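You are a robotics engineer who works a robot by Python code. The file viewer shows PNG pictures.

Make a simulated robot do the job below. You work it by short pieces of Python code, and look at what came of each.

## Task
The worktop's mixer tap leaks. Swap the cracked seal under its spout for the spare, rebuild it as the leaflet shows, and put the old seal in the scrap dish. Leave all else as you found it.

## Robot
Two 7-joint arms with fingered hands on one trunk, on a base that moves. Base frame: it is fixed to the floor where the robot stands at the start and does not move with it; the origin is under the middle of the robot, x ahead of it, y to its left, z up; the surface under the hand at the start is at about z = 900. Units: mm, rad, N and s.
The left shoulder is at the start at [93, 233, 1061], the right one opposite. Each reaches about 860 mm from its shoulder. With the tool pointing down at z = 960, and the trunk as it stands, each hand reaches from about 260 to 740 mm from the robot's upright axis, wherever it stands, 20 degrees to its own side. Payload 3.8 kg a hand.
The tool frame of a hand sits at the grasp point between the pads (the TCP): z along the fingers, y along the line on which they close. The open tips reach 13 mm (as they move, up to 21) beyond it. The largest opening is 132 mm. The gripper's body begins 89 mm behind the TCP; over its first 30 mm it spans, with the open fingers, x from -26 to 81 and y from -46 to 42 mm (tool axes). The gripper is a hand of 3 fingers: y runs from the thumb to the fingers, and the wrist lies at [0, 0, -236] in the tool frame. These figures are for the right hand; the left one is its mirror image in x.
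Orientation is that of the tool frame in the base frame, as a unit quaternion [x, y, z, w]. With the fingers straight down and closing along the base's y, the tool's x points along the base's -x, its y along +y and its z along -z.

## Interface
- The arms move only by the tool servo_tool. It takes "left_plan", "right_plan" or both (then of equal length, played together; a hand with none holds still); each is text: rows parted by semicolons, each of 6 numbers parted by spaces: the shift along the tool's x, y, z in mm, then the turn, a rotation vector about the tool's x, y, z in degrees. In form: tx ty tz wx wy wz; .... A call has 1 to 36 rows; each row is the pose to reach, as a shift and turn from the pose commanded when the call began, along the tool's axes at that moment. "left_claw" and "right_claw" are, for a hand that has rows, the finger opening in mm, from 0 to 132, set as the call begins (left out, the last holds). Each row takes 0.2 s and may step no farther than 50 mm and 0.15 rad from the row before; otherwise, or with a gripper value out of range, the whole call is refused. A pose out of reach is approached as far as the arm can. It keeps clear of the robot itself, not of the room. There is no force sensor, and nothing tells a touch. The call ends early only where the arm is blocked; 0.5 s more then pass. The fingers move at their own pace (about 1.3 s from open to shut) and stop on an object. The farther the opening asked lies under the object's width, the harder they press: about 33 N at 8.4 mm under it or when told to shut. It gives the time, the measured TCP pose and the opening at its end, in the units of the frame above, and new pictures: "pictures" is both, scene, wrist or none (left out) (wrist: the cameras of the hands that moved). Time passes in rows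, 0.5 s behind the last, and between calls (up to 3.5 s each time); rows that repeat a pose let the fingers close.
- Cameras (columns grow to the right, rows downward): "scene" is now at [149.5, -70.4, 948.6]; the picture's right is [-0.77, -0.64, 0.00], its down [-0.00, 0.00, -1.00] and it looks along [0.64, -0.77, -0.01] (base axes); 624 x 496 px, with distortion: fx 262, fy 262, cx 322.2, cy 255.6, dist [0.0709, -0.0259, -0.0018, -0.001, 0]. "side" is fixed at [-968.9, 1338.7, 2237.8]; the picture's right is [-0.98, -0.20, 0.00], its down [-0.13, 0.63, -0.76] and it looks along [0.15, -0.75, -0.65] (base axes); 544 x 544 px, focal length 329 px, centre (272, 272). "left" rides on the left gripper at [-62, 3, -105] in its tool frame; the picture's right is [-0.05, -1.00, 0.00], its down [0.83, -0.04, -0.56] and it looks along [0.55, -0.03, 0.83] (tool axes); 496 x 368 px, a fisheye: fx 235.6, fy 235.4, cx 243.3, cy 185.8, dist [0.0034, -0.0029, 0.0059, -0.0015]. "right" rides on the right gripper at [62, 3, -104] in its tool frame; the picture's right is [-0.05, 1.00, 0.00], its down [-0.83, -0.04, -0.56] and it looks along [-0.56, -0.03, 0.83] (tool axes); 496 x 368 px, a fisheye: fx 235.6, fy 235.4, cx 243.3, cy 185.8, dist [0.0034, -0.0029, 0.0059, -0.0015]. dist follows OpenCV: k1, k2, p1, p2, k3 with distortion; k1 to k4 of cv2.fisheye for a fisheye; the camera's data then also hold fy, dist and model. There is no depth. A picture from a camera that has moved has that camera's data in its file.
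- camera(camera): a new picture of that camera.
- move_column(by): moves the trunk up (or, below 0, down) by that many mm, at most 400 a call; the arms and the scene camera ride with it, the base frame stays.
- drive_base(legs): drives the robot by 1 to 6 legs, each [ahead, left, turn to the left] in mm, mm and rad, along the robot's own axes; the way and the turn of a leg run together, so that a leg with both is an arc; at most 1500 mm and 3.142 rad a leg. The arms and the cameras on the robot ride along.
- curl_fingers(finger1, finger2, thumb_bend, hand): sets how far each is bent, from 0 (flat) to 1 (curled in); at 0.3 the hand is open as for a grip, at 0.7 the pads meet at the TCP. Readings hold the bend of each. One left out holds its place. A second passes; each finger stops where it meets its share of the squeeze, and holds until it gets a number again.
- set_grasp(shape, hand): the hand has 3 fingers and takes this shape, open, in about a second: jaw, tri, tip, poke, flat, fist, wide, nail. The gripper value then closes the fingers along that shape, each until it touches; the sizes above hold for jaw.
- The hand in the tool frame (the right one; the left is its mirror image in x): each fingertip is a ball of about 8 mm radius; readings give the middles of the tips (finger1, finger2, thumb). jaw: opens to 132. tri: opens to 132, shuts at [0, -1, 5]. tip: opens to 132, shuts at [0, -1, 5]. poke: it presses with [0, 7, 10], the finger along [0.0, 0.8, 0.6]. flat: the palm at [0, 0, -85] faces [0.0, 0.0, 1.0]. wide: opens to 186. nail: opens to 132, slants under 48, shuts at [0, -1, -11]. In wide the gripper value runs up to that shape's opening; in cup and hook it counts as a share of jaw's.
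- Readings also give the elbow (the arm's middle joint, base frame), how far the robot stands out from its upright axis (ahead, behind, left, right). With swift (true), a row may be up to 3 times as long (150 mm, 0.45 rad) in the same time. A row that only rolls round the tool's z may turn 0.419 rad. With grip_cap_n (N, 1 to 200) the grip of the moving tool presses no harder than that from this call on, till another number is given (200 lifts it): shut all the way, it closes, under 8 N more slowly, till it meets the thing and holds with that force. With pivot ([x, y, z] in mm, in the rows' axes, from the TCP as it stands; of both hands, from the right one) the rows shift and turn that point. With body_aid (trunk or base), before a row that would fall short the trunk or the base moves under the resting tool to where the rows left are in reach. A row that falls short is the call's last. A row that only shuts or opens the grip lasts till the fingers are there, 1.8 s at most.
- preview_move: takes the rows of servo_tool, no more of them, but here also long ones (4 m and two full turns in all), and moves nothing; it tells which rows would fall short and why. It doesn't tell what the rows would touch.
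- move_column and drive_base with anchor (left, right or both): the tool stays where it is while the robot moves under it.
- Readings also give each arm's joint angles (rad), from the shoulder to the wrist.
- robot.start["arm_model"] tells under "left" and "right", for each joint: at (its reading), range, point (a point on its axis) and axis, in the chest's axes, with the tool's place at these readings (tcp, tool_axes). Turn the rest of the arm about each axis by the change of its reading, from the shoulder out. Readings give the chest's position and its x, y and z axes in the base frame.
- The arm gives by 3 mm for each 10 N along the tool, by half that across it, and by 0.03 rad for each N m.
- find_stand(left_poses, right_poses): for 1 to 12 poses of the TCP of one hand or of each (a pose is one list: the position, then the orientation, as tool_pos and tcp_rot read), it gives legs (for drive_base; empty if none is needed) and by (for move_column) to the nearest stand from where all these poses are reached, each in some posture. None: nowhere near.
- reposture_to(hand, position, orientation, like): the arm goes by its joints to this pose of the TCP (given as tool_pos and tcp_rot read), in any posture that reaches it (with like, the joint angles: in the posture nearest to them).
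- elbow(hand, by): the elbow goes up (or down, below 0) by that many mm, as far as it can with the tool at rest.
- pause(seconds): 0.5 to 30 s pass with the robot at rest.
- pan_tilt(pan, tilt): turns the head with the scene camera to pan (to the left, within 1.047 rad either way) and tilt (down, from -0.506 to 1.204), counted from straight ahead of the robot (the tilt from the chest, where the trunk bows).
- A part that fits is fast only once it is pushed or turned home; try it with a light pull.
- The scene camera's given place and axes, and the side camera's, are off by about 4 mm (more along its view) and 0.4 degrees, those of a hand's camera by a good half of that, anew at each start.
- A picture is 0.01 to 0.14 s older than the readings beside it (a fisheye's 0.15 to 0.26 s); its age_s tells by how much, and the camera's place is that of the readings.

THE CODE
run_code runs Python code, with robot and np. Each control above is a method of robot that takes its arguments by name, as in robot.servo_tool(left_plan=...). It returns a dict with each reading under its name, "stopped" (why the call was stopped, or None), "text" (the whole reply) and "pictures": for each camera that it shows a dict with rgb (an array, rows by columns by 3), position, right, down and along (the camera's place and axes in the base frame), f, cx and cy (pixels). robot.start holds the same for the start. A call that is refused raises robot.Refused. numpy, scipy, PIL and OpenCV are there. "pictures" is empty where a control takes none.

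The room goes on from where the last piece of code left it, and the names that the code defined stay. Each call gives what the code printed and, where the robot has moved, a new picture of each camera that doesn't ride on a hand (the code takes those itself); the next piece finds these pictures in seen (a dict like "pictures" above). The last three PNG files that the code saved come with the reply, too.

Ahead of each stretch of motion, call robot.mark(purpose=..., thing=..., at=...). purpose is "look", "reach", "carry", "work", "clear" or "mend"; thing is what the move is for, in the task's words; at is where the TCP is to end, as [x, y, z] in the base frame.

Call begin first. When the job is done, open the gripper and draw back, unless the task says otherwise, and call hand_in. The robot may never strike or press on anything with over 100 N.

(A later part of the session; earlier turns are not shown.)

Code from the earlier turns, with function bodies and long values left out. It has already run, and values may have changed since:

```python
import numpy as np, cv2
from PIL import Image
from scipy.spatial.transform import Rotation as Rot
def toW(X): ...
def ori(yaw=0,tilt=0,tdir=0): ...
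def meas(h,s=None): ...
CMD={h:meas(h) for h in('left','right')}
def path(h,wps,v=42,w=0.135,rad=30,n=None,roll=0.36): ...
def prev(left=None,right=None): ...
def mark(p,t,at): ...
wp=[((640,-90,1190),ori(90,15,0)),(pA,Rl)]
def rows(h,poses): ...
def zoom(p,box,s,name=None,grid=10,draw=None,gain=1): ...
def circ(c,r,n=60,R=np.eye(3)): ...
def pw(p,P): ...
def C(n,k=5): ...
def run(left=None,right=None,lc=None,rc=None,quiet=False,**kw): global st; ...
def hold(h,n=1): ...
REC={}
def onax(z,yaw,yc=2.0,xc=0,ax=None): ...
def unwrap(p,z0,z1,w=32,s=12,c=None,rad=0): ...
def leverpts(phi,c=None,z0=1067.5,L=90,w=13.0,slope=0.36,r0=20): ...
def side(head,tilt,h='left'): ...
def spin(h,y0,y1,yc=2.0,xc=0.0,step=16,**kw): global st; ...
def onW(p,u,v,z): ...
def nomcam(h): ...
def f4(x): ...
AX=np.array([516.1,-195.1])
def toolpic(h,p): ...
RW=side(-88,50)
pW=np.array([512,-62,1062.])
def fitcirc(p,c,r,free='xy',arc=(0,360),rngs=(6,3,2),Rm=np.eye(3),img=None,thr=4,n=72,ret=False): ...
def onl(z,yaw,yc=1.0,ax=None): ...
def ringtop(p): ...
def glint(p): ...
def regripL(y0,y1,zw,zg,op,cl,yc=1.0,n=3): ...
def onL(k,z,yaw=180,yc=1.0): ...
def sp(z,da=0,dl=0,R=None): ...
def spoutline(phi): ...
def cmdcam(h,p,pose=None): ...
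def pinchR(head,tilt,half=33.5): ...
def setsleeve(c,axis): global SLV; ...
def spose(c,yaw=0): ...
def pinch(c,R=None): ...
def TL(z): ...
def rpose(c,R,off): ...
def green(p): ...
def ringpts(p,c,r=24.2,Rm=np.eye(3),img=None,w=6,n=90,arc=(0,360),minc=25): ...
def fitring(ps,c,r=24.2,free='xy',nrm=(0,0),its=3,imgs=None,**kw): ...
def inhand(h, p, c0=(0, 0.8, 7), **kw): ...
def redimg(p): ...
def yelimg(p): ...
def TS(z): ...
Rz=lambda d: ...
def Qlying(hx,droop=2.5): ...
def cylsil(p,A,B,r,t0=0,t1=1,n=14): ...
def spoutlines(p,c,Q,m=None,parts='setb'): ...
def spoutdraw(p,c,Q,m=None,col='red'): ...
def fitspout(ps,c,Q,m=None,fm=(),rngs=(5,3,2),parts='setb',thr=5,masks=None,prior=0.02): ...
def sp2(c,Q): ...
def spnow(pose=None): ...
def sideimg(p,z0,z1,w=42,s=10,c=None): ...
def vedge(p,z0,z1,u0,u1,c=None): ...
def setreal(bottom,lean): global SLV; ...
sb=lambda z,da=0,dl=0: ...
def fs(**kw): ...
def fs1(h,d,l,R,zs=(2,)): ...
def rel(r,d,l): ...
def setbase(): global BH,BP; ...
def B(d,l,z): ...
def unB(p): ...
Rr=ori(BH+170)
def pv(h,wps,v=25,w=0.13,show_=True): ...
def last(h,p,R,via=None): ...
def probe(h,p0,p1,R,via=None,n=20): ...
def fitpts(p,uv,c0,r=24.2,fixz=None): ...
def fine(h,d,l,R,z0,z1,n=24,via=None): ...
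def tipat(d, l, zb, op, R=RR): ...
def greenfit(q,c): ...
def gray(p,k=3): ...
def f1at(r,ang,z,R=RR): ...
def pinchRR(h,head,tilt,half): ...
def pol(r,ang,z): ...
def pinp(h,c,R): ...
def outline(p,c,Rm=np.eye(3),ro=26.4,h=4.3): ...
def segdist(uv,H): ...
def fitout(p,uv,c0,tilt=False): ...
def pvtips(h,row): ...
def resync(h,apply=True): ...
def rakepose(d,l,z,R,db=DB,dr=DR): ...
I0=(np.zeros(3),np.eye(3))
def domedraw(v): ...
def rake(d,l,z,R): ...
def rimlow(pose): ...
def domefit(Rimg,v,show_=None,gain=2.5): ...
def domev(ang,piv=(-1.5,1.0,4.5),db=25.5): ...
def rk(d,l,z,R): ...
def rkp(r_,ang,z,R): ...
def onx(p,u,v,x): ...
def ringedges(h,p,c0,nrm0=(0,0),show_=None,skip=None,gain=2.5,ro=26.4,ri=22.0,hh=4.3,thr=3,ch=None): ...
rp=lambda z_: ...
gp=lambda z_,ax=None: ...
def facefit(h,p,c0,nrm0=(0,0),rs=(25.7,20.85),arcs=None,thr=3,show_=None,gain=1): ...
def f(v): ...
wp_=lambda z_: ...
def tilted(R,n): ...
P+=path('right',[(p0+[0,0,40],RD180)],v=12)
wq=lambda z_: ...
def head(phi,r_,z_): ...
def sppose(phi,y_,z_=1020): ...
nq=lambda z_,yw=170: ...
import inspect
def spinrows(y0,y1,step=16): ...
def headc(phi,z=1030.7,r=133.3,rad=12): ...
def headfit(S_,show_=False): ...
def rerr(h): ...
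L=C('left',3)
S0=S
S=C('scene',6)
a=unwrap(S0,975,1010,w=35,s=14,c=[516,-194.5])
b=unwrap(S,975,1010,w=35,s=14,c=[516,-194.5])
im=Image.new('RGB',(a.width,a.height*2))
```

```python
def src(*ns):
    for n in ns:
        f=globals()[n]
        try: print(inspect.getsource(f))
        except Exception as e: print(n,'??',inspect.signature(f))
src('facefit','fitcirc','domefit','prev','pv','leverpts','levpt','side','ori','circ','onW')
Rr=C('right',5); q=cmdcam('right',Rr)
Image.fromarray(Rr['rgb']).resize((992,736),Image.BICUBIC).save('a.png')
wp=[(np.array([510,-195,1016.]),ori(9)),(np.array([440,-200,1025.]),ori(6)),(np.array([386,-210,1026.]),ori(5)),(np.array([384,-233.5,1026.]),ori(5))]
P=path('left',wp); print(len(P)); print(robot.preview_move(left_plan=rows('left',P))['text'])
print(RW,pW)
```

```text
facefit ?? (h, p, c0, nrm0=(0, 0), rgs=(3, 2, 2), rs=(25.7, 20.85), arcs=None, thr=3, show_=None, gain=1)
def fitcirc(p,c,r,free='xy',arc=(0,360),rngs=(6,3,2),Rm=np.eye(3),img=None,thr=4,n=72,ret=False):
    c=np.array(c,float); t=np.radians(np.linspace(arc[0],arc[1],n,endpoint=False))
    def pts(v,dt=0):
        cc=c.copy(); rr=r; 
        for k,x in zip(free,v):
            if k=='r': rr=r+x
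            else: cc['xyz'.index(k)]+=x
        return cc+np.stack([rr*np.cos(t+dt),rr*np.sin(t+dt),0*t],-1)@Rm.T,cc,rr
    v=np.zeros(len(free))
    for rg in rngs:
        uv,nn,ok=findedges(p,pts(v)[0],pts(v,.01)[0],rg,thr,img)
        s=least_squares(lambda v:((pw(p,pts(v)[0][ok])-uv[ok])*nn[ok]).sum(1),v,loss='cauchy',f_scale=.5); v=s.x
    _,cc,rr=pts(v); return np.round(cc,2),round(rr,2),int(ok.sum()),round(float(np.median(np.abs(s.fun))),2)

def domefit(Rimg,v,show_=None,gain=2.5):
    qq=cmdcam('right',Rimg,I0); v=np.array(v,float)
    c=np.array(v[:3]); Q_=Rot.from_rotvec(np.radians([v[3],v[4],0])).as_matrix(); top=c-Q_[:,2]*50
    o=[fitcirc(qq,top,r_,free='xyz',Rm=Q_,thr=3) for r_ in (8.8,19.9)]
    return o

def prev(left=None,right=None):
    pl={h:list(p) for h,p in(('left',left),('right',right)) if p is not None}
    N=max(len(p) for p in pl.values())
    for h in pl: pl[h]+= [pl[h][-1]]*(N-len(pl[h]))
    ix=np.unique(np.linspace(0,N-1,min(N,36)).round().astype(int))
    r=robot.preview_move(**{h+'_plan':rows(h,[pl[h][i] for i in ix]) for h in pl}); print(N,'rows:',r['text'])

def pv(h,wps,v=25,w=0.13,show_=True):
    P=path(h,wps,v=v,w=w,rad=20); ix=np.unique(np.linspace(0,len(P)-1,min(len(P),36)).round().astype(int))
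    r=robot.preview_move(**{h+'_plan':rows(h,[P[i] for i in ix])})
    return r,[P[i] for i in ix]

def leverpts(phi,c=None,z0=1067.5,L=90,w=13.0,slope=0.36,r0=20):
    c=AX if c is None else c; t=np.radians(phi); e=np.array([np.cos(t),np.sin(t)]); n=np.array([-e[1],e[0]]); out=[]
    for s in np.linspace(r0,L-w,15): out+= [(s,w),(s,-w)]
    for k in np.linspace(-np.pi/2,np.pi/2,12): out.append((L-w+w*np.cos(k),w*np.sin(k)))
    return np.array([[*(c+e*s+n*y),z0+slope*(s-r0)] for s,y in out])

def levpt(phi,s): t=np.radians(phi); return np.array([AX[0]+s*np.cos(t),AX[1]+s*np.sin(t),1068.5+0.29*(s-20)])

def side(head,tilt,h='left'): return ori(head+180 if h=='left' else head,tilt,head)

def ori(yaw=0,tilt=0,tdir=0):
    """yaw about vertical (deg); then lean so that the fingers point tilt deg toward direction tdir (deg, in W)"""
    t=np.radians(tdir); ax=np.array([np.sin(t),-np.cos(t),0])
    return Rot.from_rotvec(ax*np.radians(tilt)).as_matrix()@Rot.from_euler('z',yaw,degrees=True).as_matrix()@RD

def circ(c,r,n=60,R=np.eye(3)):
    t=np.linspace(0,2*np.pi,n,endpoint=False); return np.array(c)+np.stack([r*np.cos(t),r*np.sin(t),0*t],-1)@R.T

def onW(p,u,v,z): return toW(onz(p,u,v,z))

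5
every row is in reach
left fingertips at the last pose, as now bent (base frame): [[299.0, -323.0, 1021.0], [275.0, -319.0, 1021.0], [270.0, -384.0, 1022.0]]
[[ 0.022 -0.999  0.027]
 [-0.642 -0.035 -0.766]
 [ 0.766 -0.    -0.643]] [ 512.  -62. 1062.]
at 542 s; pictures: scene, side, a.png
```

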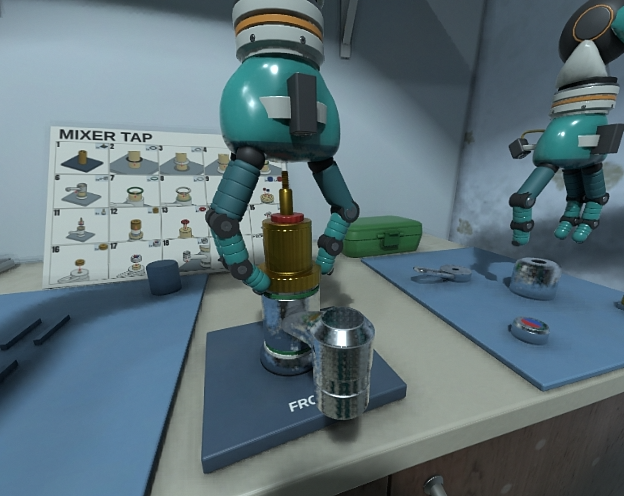

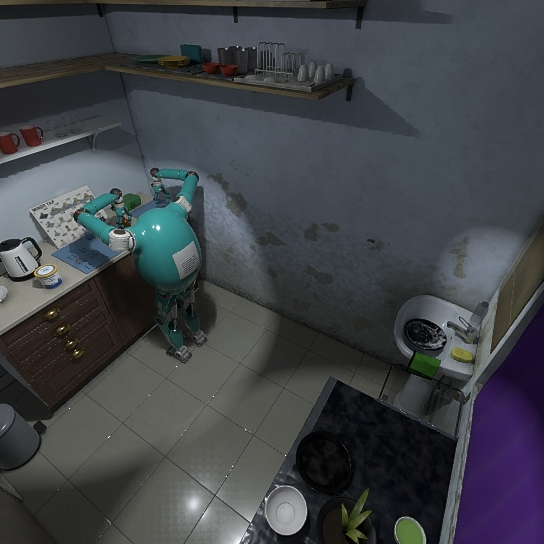

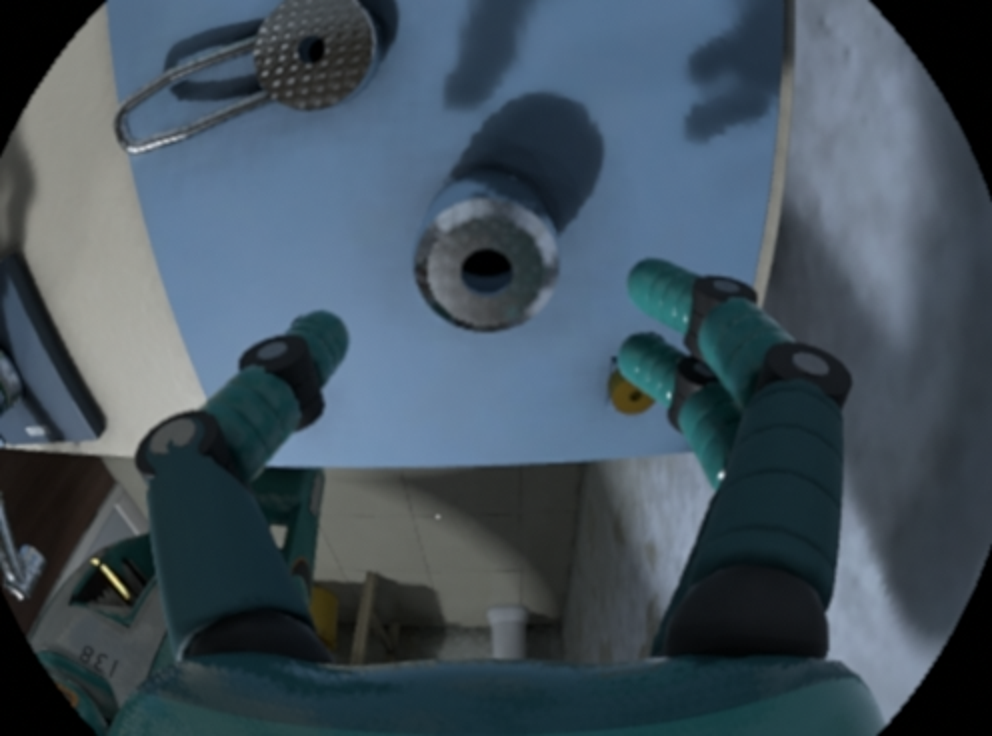

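```python
for r_ in (8.8,19.9):
    print(fitcirc(q,[564,-575,956.4],r_,free='xy',thr=3), fitcirc(q,[564,-575,956.4],r_,free='xyr',thr=3))
print(onW(q,156,24,922.4))
c=onW(q,156,24,922.4)
print(fitcirc(q,c,5.2,free='xyr',thr=3), fitcirc(q,c,24,free='xyr',thr=3))
cd=fitcirc(q,[564,-575,956.4],8.8,free='xy',thr=3)[0]
zoom(q,(40,0,320,200),4,'a.png',draw=[(circ(cd,8.8),'red'),(circ(cd,19.9),'red'),(circ([*cd[:2],906.4],26.5),'red')]+[(leverpts(100,c[:2],z0=914.4),'lime')])
print(REC['dome_pick'].keys() if isinstance(REC['dome_pick'],dict) else REC['dome_pick'])
for k in ['dome_pick','dome_free','dome_down','lever_pick','lever_free','lever_down','tnut_free','tnut_down','cap_pick','cap_down']:
    v=REC[k]; 
    print(k, {a:(np.round(b[0],1),np.round(np.degrees(np.arctan2(-b[1][1,0],-b[1][0,0])),1)) if a=='cmd' and isinstance(b,tuple) else type(b).__name__ for a,b in v.items()} if isinstance(v,dict) else v)
```

```text
(array([ 564.49, -574.62,  956.4 ]), 8.8, 59, 0.21) (array([ 565.19, -574.54,  956.4 ]), np.float64(8.25), 72, 0.27)
(array([ 564.56, -574.37,  956.4 ]), 19.9, 64, 0.23) (array([ 564.55, -574.37,  956.4 ]), np.float64(19.91), 63, 0.21)
[ 650.133 -514.108  922.4  ]
(array([ 650.05, -513.43,  922.4 ]), np.float64(5.5), 72, 0.14) (array([ 650.15, -513.92,  922.4 ]), np.float64(24.85), 46, 0.41)
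dict_keys(['cmd', 'R', 'S', 'L'])
dome_pick {'cmd': (array([ 516.1, -193.9, 1042. ]), np.float64(180.0)), 'R': 'dict', 'S': 'dict', 'L': 'dict'}
dome_free {'cmd': (array([ 516.1, -193.9, 1140. ]), np.float64(180.0)), 'R': 'dict', 'S': 'dict', 'L': 'dict'}
dome_down {'cmd': (array([ 565. , -573.8,  937.6]), np.float64(180.0)), 'R': 'dict'}
lever_pick {'cmd': (array([ 517. , -194.3, 1072.3]), np.float64(134.0)), 'R': 'dict', 'S': 'dict', 'L': 'dict', 'tips': 'list'}
lever_free {'cmd': (array([ 517. , -194.3, 1118. ]), np.float64(134.0)), 'R': 'dict', 'S': 'dict', 'L': 'dict'}
lever_down {'cmd': (array([ 650.9, -499.2,  921.6]), np.float64(134.0)), 'R': 'dict'}
tnut_free {'cmd': (array([ 515.3, -196.7, 1095.9]), np.float64(-30.0)), 'meas': 'tuple', 'S': 'dict', 'R': 'dict', 'nb': 'float64'}
tnut_down {'cmd': (array([ 485.8, -641.7,  925.3]), np.float64(180.0)), 'meas': 'tuple', 'R': 'dict'}
cap_pick {'cmd': (array([ 516., -196., 1091.]), np.float64(180.0)), 'meas': 'tuple', 'tips': 'list', 'R': 'dict', 'S': 'dict', 'L': 'dict'}
cap_down {'cmd': (array([ 480., -455.,  921.]), np.float64(180.0)), 'meas': 'tuple', 'R': 'dict'}
at 542 s; pictures: a.png
```

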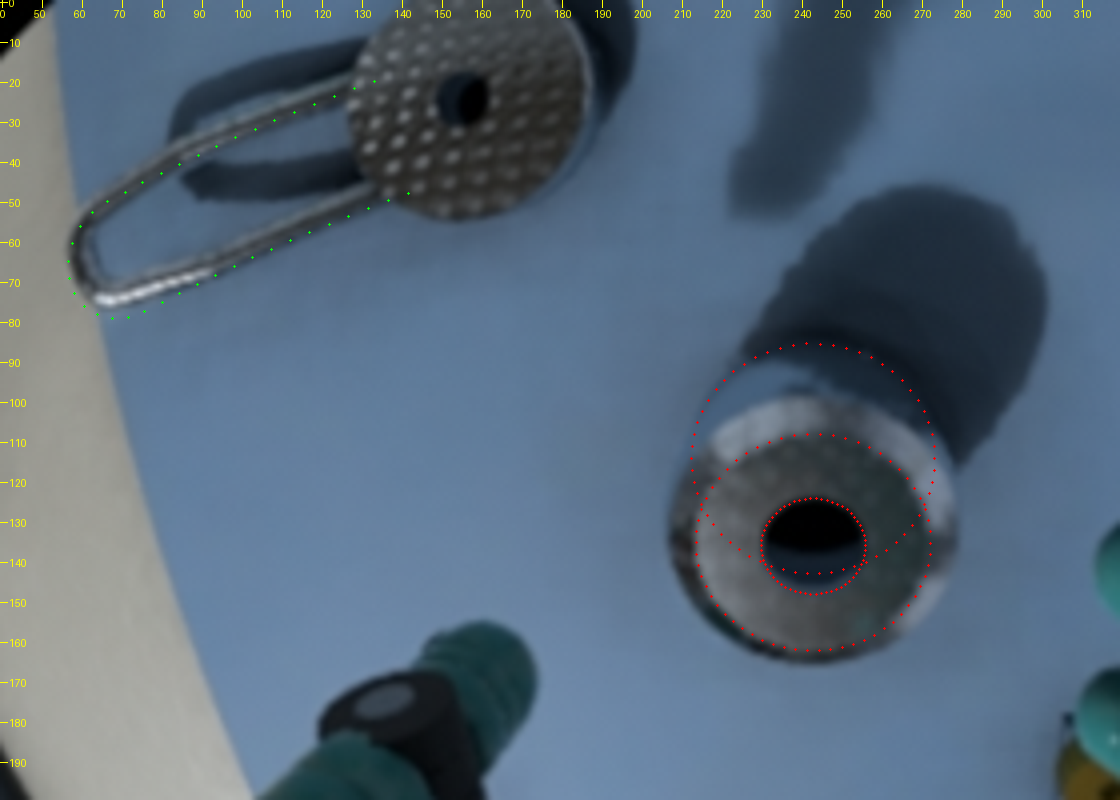

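```python
mark('reach','spout',[385,-213,1026])
p0,R0=CMD['left']
PL=[(p0+[0,0,0.5],R0),(p0+[0,0,2.5],R0),(p0+[-1,0,6],R0)]
CMD['left']=PL[-1]; PL+=path('left',[(np.array([480,-196,1022.]),ori(8)),(np.array([430,-201,1026.]),ori(6)),(np.array([385,-211,1026.]),ori(5))],v=26); CMD['left']=(p0,R0)
PR=path('right',[(np.array([564.5,-573.2,975.]),ori(180)),(np.array([564.5,-573.2,937.6]),ori(180))],n=len(PL))
prev(PL,PR)
run(left=PL,right=PR,lc=70)
S=C('scene',5); print(headfit(S))
Rr=C('right',4); Image.fromarray(Rr['rgb']).resize((992,736),Image.BICUBIC).save('a.png')
L=C('left',3); Image.fromarray(L['rgb']).resize((992,736),Image.BICUBIC).save('b.png')
```

```text
10 rows: every row is in reach
left fingertips at the last pose, as now bent (base frame): [[308.0, -302.0, 1021.0], [284.0, -299.0, 1021.0], [279.0, -364.0, 1022.0]]
right fingertips at the last pose, as now bent (base frame): [[325.0, -781.0, 932.0], [303.0, -773.0, 932.0], [346.0, -690.0, 933.0]]
t 544.2 rows 10
left pos [ 385.  -209.9 1027. ] err [-0.   1.1  1. ] rot err(W,deg) [-0.03  0.11  0.05] open 69.1 jaw 
   tips [[-12.2, 42.8, 4.9], [12.1, 43.2, 5.6], [-0.3, -44.4, 3.8]] J [1.854, 0.414, -1.25, 1.873, -1.386, 1.553, 0.365] elbow [ 439.   83. 1263.]
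right pos [ 564.2 -573.9  937. ] err [-0.3 -0.7 -0.6] rot err(W,deg) [-0.11 -0.02  0.06] open 75.2 jaw 
   tips [[11.9, 45.5, 5.5], [-12.7, 45.8, 4.3], [0.1, -46.9, 4.3]] J [1.236, 1.445, -1.194, 1.531, -1.473, 1.417, -1.21] elbow [ 277. -652. 1215.]
(np.float32(-33.498444), np.float64(179.75), np.float64(1031.75))
at 544 s; pictures: scene, side, a.png, b.png
```

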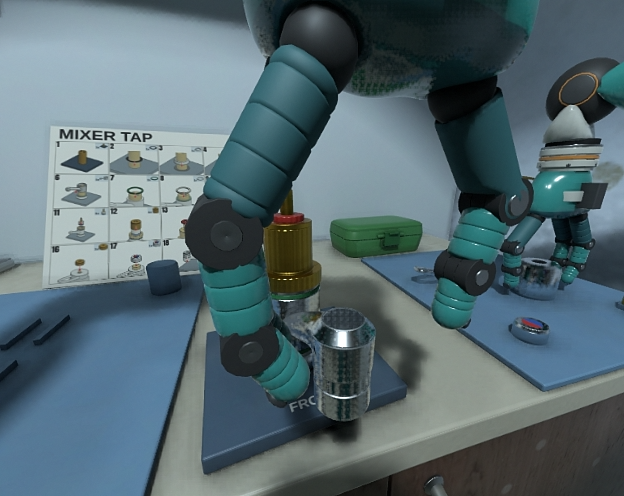

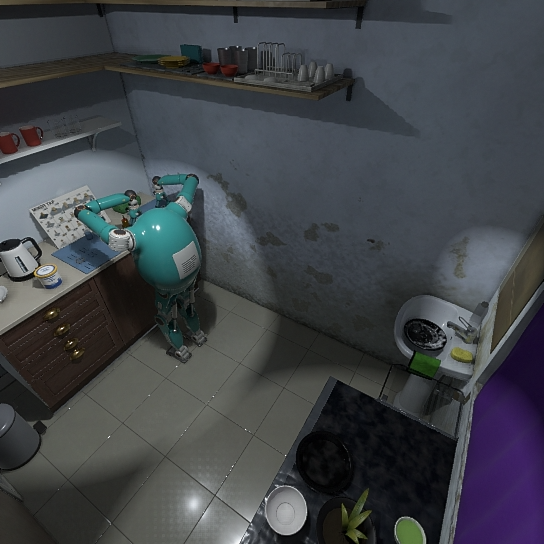

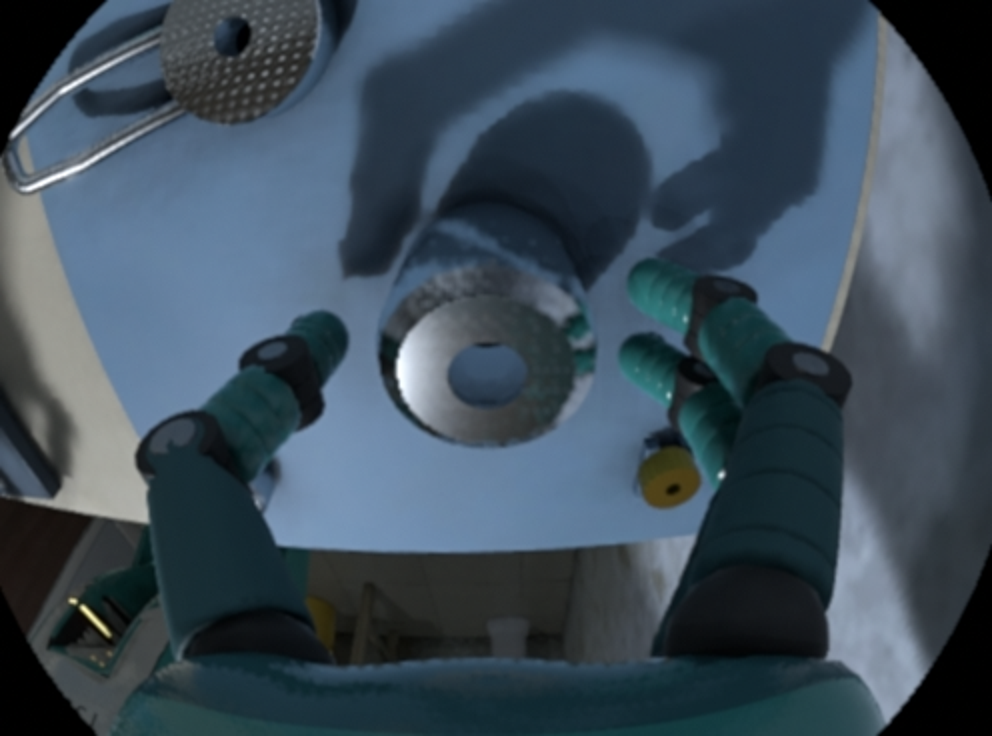

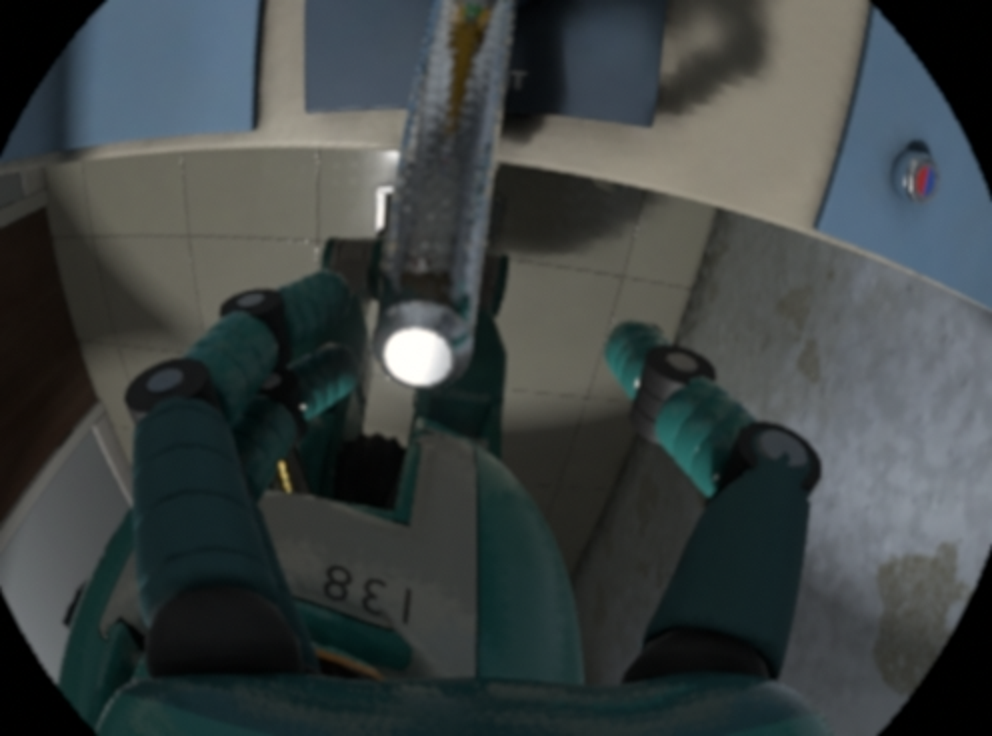

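```python
mark('work','spout',[385,-229.5,1022])
PL=[(np.array([385,l_,z_]),ori(5)) for l_,z_ in [(-213,1024),(-217,1022.5),(-221,1022),(-225,1022),(-228,1022),(-229.5,1022)]]
run(left=PL,right=hold('right',6),rc=41)
S=C('scene',5); print(headfit(S))
Rr=C('right',4); Image.fromarray(Rr['rgb']).resize((992,736),Image.BICUBIC).save('a.png')
zoom(S,(250,200,420,430),4,'b.png')
```

```text
t 546.5 rows 6
left pos [ 385.5 -228.9 1020.5] err [ 0.5  0.6 -1.5] rot err(W,deg) [-0.05  0.22  0.05] open 69.3 jaw 
   tips [[-12.2, 44.5, 4.6], [12.1, 43.2, 5.6], [-0.3, -44.4, 3.8]] J [1.862, 0.354, -1.26, 1.812, -1.396, 1.546, 0.361] elbow [ 438.   64. 1260.]
right pos [ 562.9 -573.5  938.2] err [-1.6 -0.3  0.6] rot err(W,deg) [-0.11 -0.02  0.06] open 41.6 jaw 
   tips [[12.2, 28.7, 4.4], [-12.4, 29.1, 5.0], [0.1, -29.7, 3.5]] J [1.237, 1.445, -1.192, 1.531, -1.473, 1.421, -1.21] elbow [ 278. -654. 1220.]
(np.float32(-39.942657), np.float64(184.0), np.float64(1031.5))
at 547 s; pictures: scene, side, a.png, b.png
```

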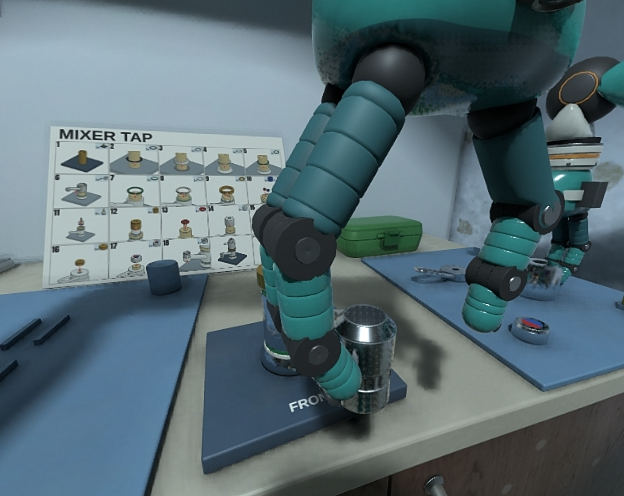

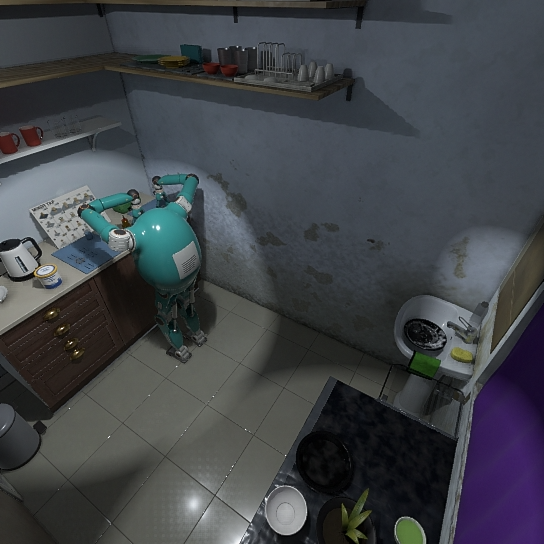

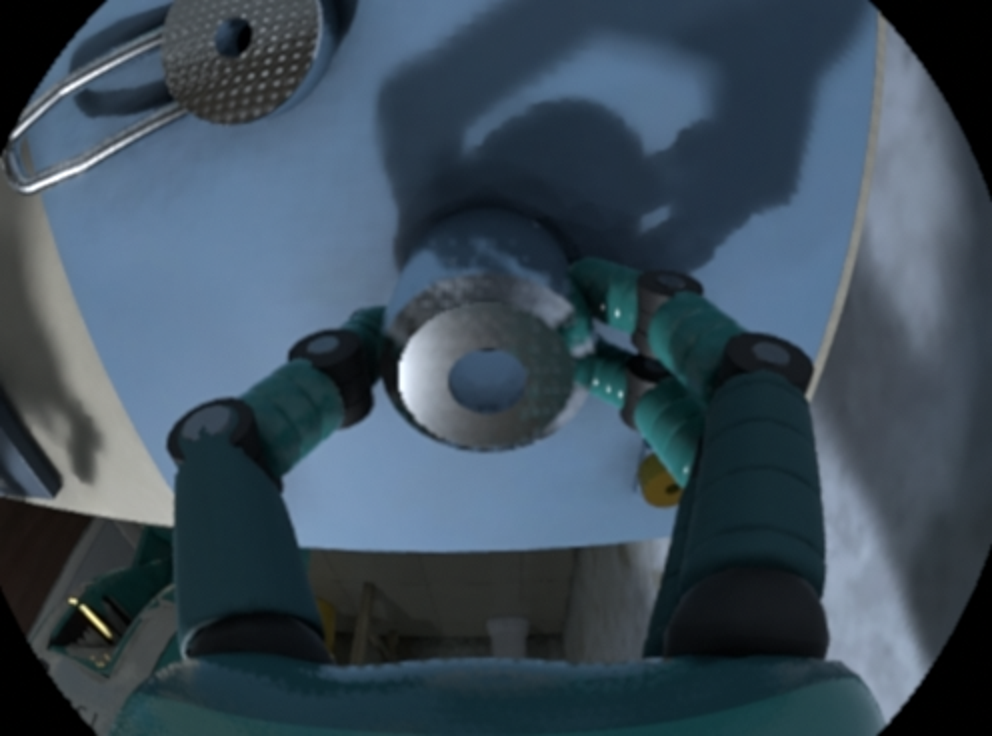

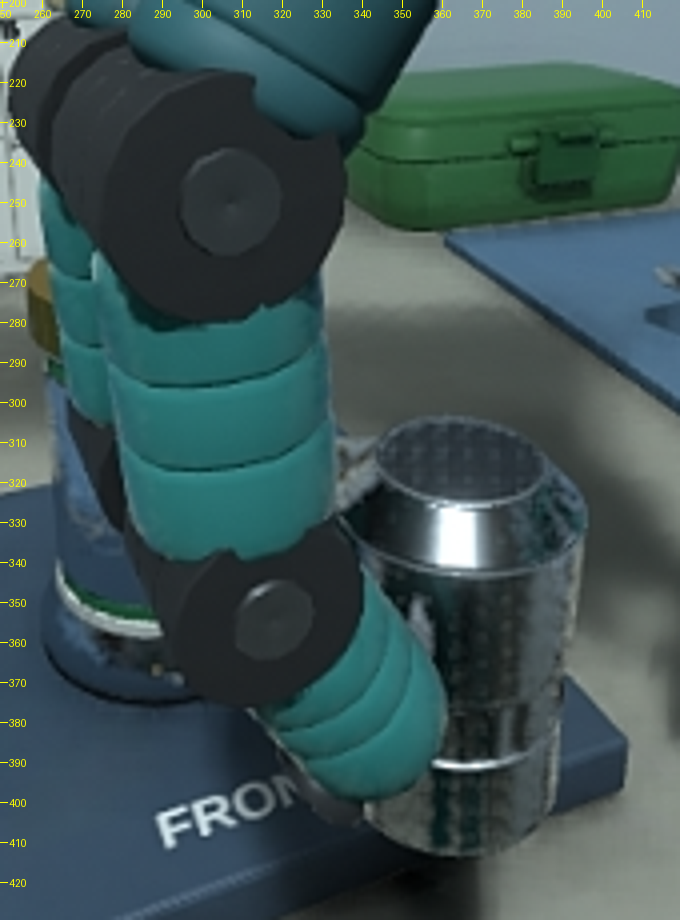

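```python
qq=cmdcam('right',Rr,I0)
print(I0)
print(fitcirc(qq,[0,1.2,-18.8],8.8,free='xy',thr=3),fitcirc(qq,[0,1.2,-18.8],19.9,free='xy',thr=3),fitcirc(qq,[0,1.2,-18.8],19.9,free='xyz',thr=3))
q=cmdcam('right',Rr); print(fitcirc(q,[564,-574,956.4],19.9,free='xy',thr=3))
cl=fitcirc(q,[650,-513.6,922.4],5.5,free='xy',thr=3); print('lever',cl)
RB=side(-90,62)
pWt=np.array([448,-95,1100.])
PL=path('left',[(np.array([385,-221,1035.]),ori(5)),(np.array([388,-212,1070.]),ori(8)),(np.array([420,-140,1100.]),ori(50,30,-90)),(pWt,RB)],v=36)
PR=path('right',[(np.array([564,-572,985.]),ori(180)),(np.array([545,-440,1100.]),ori(180)),(np.array([522,-260,1140.]),ori(180)),onax(1128,180,1.2)],v=34,rad=50)
print(len(PL),len(PR)); prev(PL,PR)
r,_=pv('left',[(np.array([388,-212,1070.]),ori(8)),(pWt,RB),(np.array([448,-180,1086.]),RB)]); print(r['text'])
```

```text
(array([0., 0., 0.]), array([[1., 0., 0.],
       [0., 1., 0.],
       [0., 0., 1.]]))
(array([ -0.57,   0.6 , -18.8 ]), 8.8, 67, 0.18) (array([ -0.63,   0.43, -18.8 ]), 19.9, 53, 0.29) (array([  0.42,   0.78, -21.57]), 19.9, 60, 0.47)
(array([ 563.87, -573.62,  956.4 ]), 19.9, 53, 0.29)
lever (array([ 650.49, -513.13,  922.4 ]), 5.5, 70, 0.17)
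16 15
16 rows: every row is in reach
left fingertips at the last pose, as now bent (base frame): [[346.0, -228.0, 1087.0], [343.0, -239.0, 1108.0], [427.0, -263.0, 1098.0]]
right fingertips at the last pose, as now bent (base frame): [[417.0, -392.0, 1123.0], [395.0, -384.0, 1123.0], [427.0, -333.0, 1124.0]]
every row is in reach
left fingertips at the last pose, as now bent (base frame): [[316.0, -308.0, 1073.0], [313.0, -319.0, 1094.0], [397.0, -343.0, 1084.0]]
at 547 s; pictures: scene, side
```

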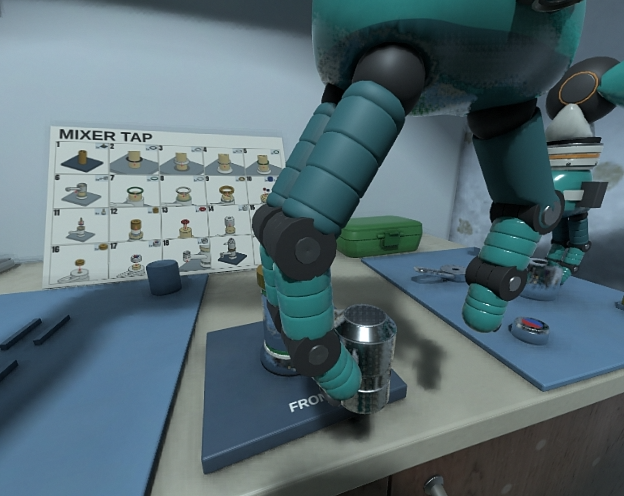

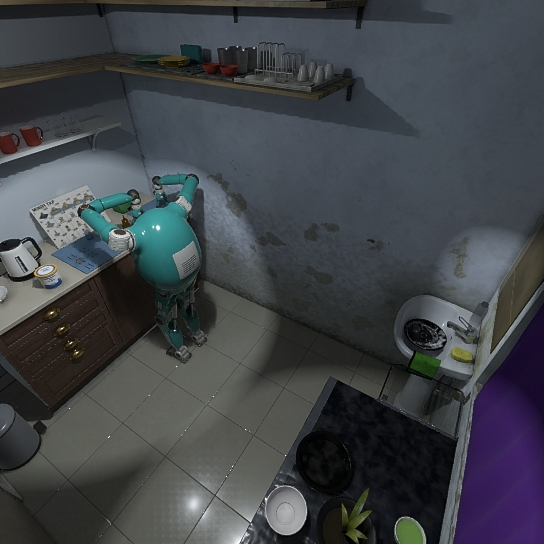

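```python
mark('carry','dome',[516,-194.5,1042])
AXR=np.array([516.2,-194.6])
PR=path('right',[(np.array([564,-572,985.]),ori(180)),(np.array([545,-440,1100.]),ori(180)),(np.array([522,-260,1140.]),ori(180)),onax(1130,180,0.5,-0.6,AXR)],v=30,rad=50)
PR+=[onax(1126,180,0.5,-0.6,AXR),onax(1125,180,0.5,-0.6,AXR)]
run(left=PL,right=PR)
S=C('scene',5); print(headfit(S),glint(S))
Rr=C('right',4); Image.fromarray(Rr['rgb']).resize((992,736),Image.BICUBIC).save('b.png')
unwrap(S,965,1160,w=50,s=5,c=[516,-194.5]).save('a.png')
qq=cmdcam('right',Rr,I0); print(fitcirc(qq,[0,1.2,-18.8],19.9,free='xy',thr=3))
```

```text
t 551.5 rows 19
left pos [ 448.4  -95.4 1101.3] err [ 0.4 -0.4  1.3] rot err(W,deg) [-0.07 -0.28 -0.03] open 69.2 jaw 
   tips [[-12.2, 44.5, 4.6], [12.1, 43.2, 5.6], [-0.3, -44.4, 3.8]] J [1.093, 1.265, -0.789, 2.217, -1.014, 0.733, 0.948] elbow [ 305.  370. 1170.]
right pos [ 517.6 -194.7 1124.4] err [ 0.8 -0.6 -0.6] rot err(W,deg) [-0.11 -0.02  0.06] open 41.8 jaw 
   tips [[12.2, 28.7, 4.4], [-11.4, 27.7, 5.4], [0.3, -29.6, 4.3]] J [1.883, 0.829, -1.197, 1.677, -1.244, 1.728, -0.276] elbow [ 413. -467. 1307.]
(np.float32(-86.22783), np.float64(184.25), np.float64(1030.75)) [1007.   1011.75]
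(array([ -0.07,   1.02, -18.8 ]), 19.9, 70, 0.52)
at 552 s; pictures: scene, side, b.png, a.png
```

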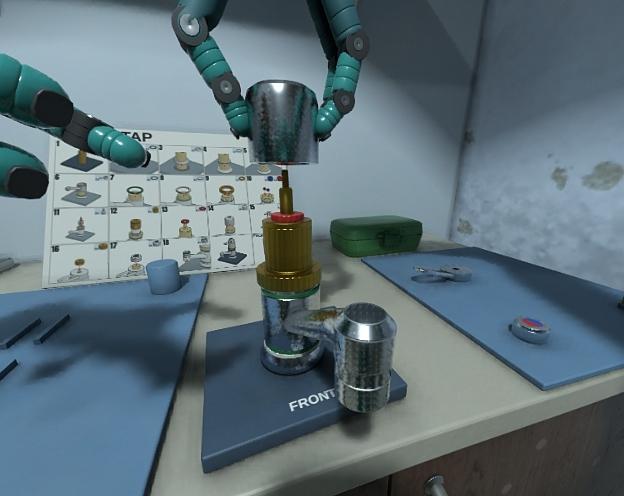

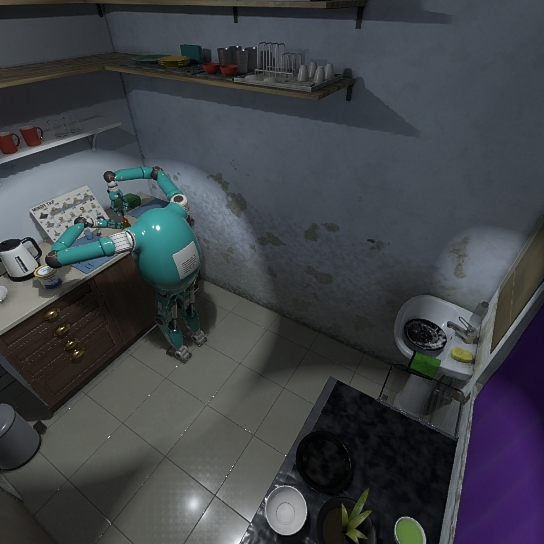

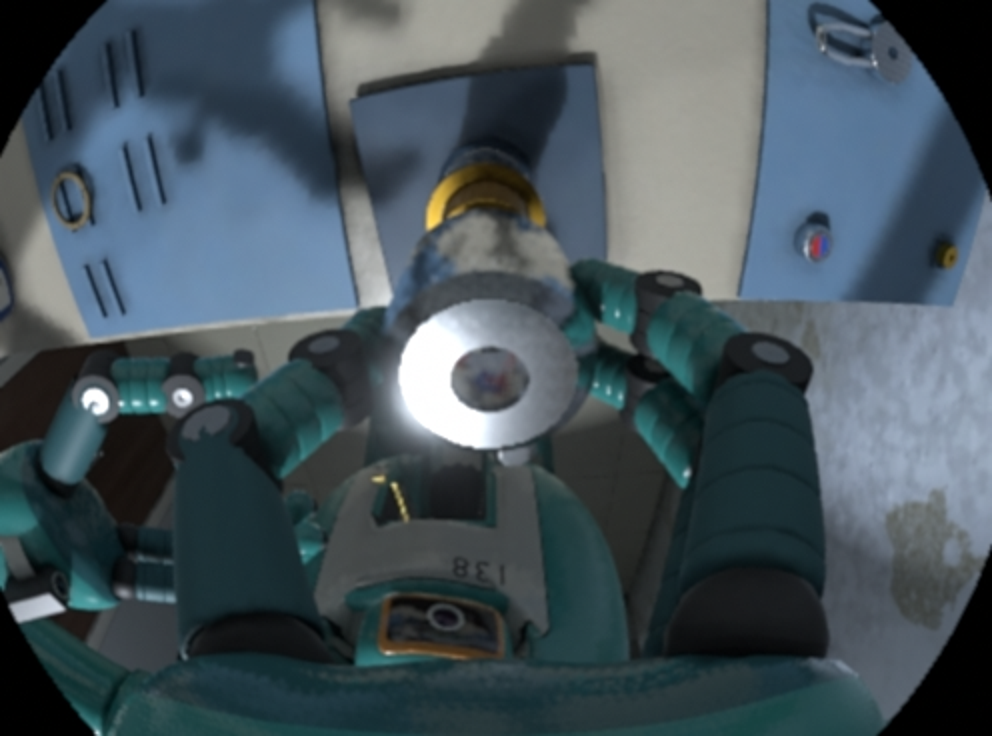

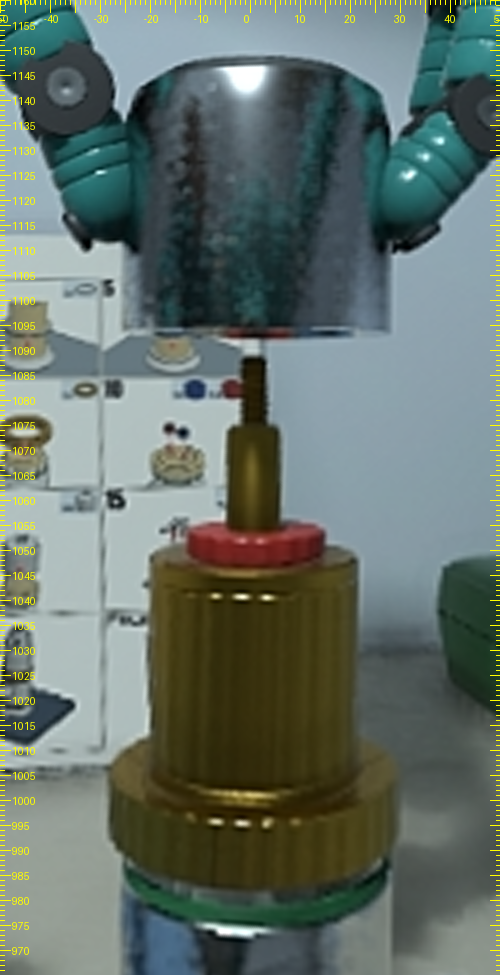

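```python
L=C('left',6); ql=cmdcam('left',L)
Image.fromarray(L['rgb']).resize((992,736),Image.BICUBIC).save('b.png')
def silh(p,z0,z1,r,c=(516,-194.5),rg=3.0):
    """left and right silhouette offsets on the plane through c facing the camera"""
    o=toW(p['position']); d=np.array(c)-o[:2]; D=np.linalg.norm(d); d/=D; e=np.array([d[1],-d[0]]); out=[]
    for sg in(-1,1):
        u=sg*r/np.sqrt(1-(r/D)**2)+np.arange(-rg-2,rg+2,.05); Z,U=np.meshgrid(np.linspace(z0,z1,25),u,indexing='ij')
        P=np.concatenate([np.array(c)+U[...,None]*e,Z[...,None]],-1); uv=pw(p,P).astype(np.float32)
        im=cv2.remap(p['rgb'].astype(np.float32),uv[...,0],uv[...,1],cv2.INTER_CUBIC)
        g=np.linalg.norm(np.gradient(cv2.GaussianBlur(im,(0,0),sigmaX=5,sigmaY=.01),axis=1),axis=2).mean(0); g[:40]=0; g[-40:]=0
        out.append(u[np.argmax(g)])
    return np.round([out[0],out[1],(out[0]+out[1])/2],2), np.round(e,2)
for nm,p in(('scene',S),('left',ql)):
    print(nm,toW(p['position']),'dome',silh(p,1097,1106,26.5),'cart',silh(p,1022,1042,20.75),'stem',silh(p,1060,1072,5))
unwrap(ql,985,1160,w=50,s=5,c=[516,-194.5]).save('a.png')
```

```text
scene [ 294.676 -159.394 1086.63 ] dome (array([-25.84,  28.04,   1.1 ]), array([-0.16, -0.99])) cart (array([-20.54,  21.44,   0.45]), array([-0.16, -0.99])) stem (array([-4.75,  6.05,  0.65]), array([-0.16, -0.99]))
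left [ 446.924   27.576 1092.385] dome (array([-26.77,  24.62,  -1.08]), array([-0.95, -0.3 ])) cart (array([-21.03,  19.93,  -0.55]), array([-0.95, -0.3 ])) stem (array([-5.5 ,  4.4 , -0.55]), array([-0.95, -0.3 ]))
at 552 s; pictures: b.png, a.png
```

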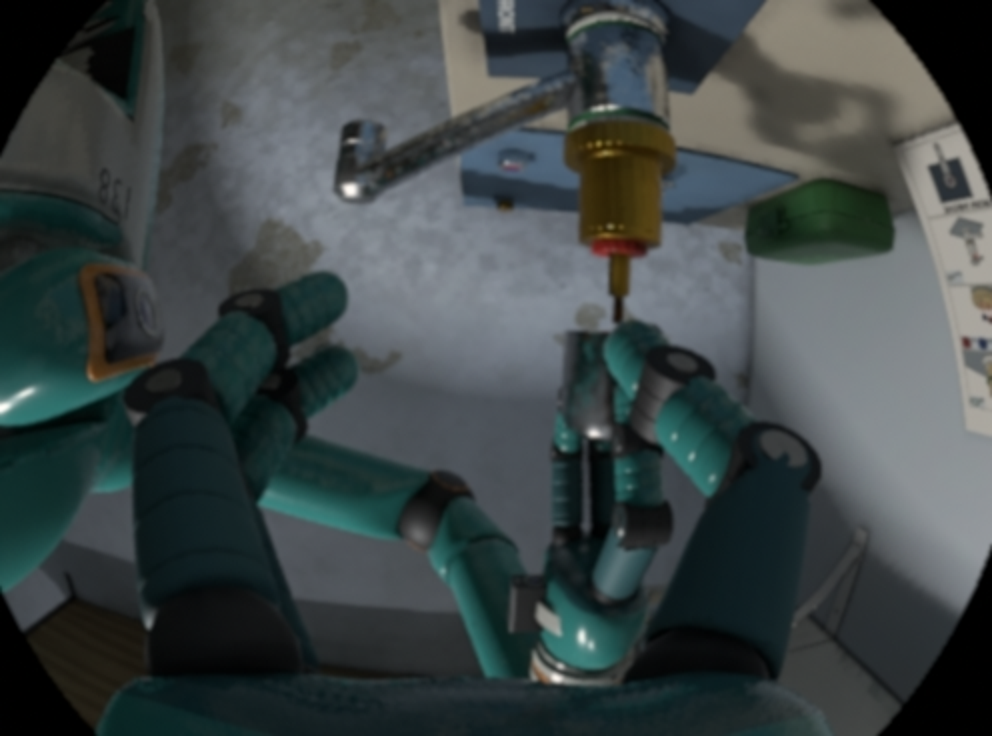

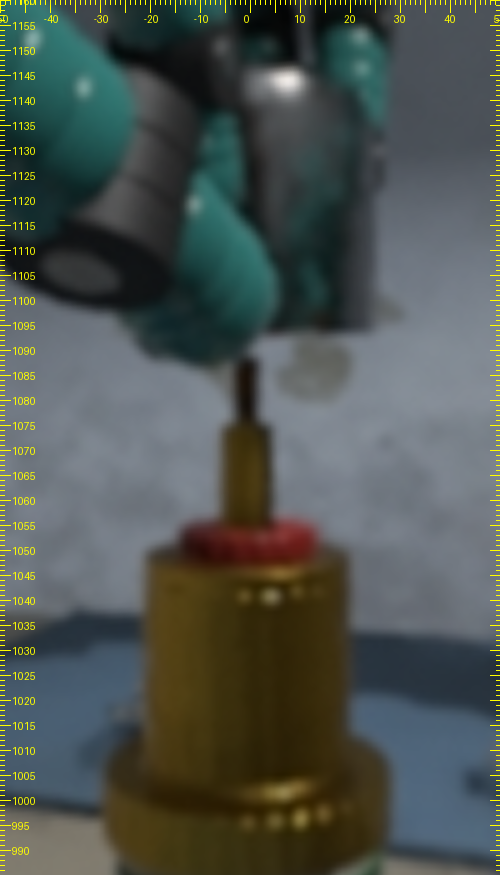

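```python
AXD=AXR+[-1.1,0.7]
dq=lambda z_:onax(z_,180,0.5,-0.6,AXD)
run(right=[dq(z) for z in (1121,1112,1101,1092,1086.5,1085,1084.8)])
S=C('scene',5); L=C('left',6); ql=cmdcam('left',L)
for nm,p in(('scene',S),('left',ql)):
    print(nm,'dome',silh(p,1057,1066,26.5),'cart',silh(p,1022,1042,20.75))
a=unwrap(S,1000,1120,w=45,s=6,c=[516,-194.5]); b=unwrap(ql,1000,1120,w=45,s=6,c=[516,-194.5])
im=Image.new('RGB',(a.width*2,a.height)); im.paste(a,(0,0)); im.paste(b,(a.width,0)); im.save('a.png')
```

```text
t 553.0 rows 7
right pos [ 515.7 -193.6 1085.4] err [-0.  -0.2  0.6] rot err(W,deg) [-0.11 -0.02  0.06] open 41.8 jaw 
   tips [[12.2, 28.7, 4.4], [-11.4, 27.7, 5.4], [0.3, -29.6, 4.3]] J [1.819, 0.827, -1.225, 1.742, -1.302, 1.665, -0.246] elbow [ 415. -473. 1285.]
scene dome (array([-28.89,  27.94,  -0.48]), array([-0.16, -0.99])) cart (array([-20.54,  21.49,   0.47]), array([-0.16, -0.99]))
left dome (array([-27.12,  26.32,  -0.4 ]), array([-0.95, -0.3 ])) cart (array([-21.03,  19.93,  -0.55]), array([-0.95, -0.3 ]))
at 553 s; pictures: scene, side, a.png
```

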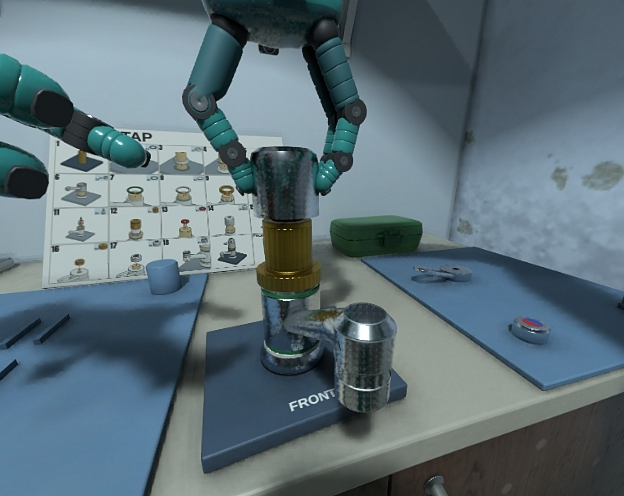

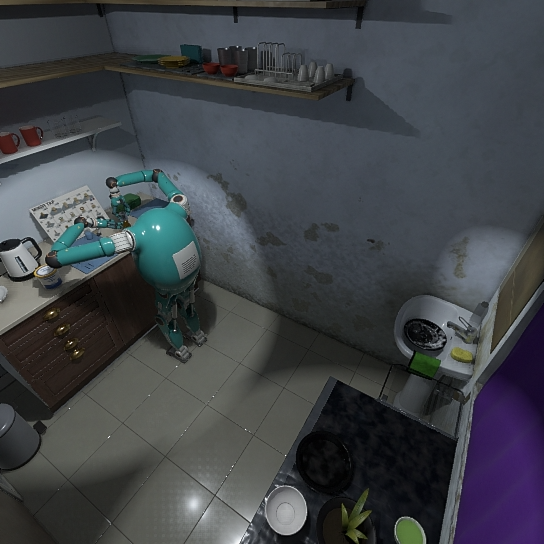

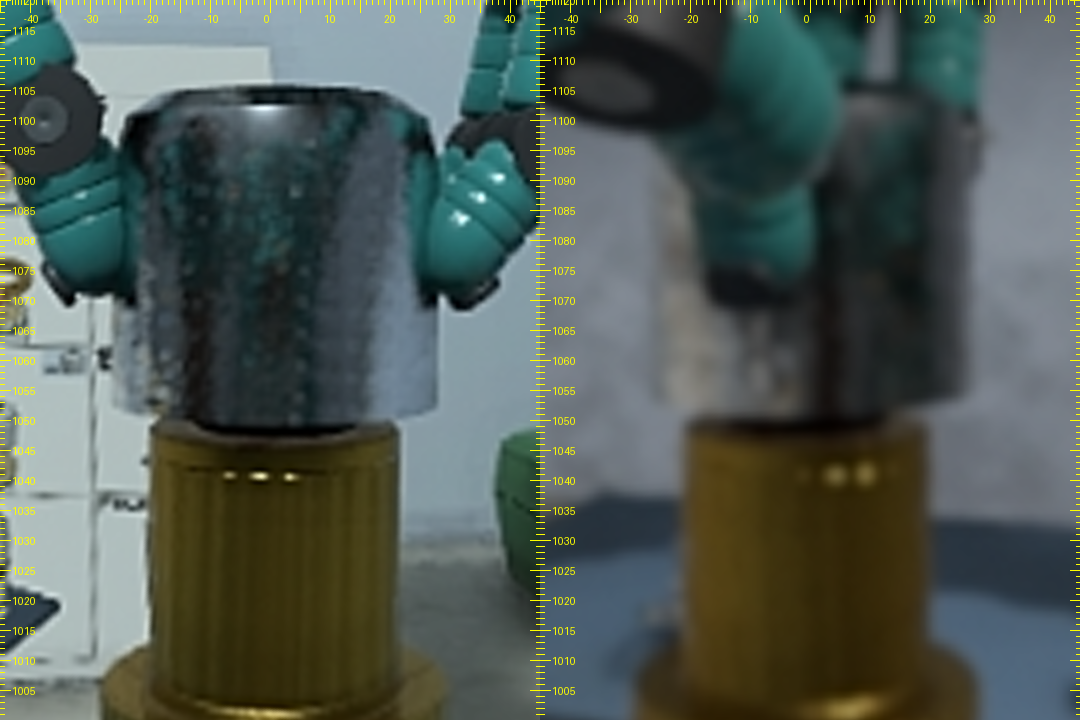

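```python
AXD=AXD+[0.1,0.3]
run(right=[dq(z) for z in (1083,1080,1077,1073,1067,1060,1053,1047,1043,1041,1040.2)])
S=C('scene',5); L=C('left',6); ql=cmdcam('left',L)
a=unwrap(S,985,1105,w=45,s=6,c=[516,-194.5]); b=unwrap(ql,985,1105,w=45,s=6,c=[516,-194.5]); c=unwrap(REC['dome_pick']['S'],985,1105,w=45,s=6,c=AX)
im=Image.new('RGB',(a.width*3,a.height)); im.paste(a,(0,0)); im.paste(b,(a.width,0)); im.paste(c,(a.width*2,0)); im.save('a.png')
```

```text
t 555.7 rows 11
right pos [ 517.4 -194.1 1040.6] err [ 1.6 -1.   0.4] rot err(W,deg) [-0.11 -0.02  0.06] open 39.8 jaw 
   tips [[12.2, 28.7, 4.4], [-11.3, 29.0, 5.9], [0.4, -30.1, 4.5]] J [1.747, 0.817, -1.26, 1.782, -1.375, 1.6, -0.23] elbow [ 419. -475. 1262.]
at 556 s; pictures: scene, side, a.png
```

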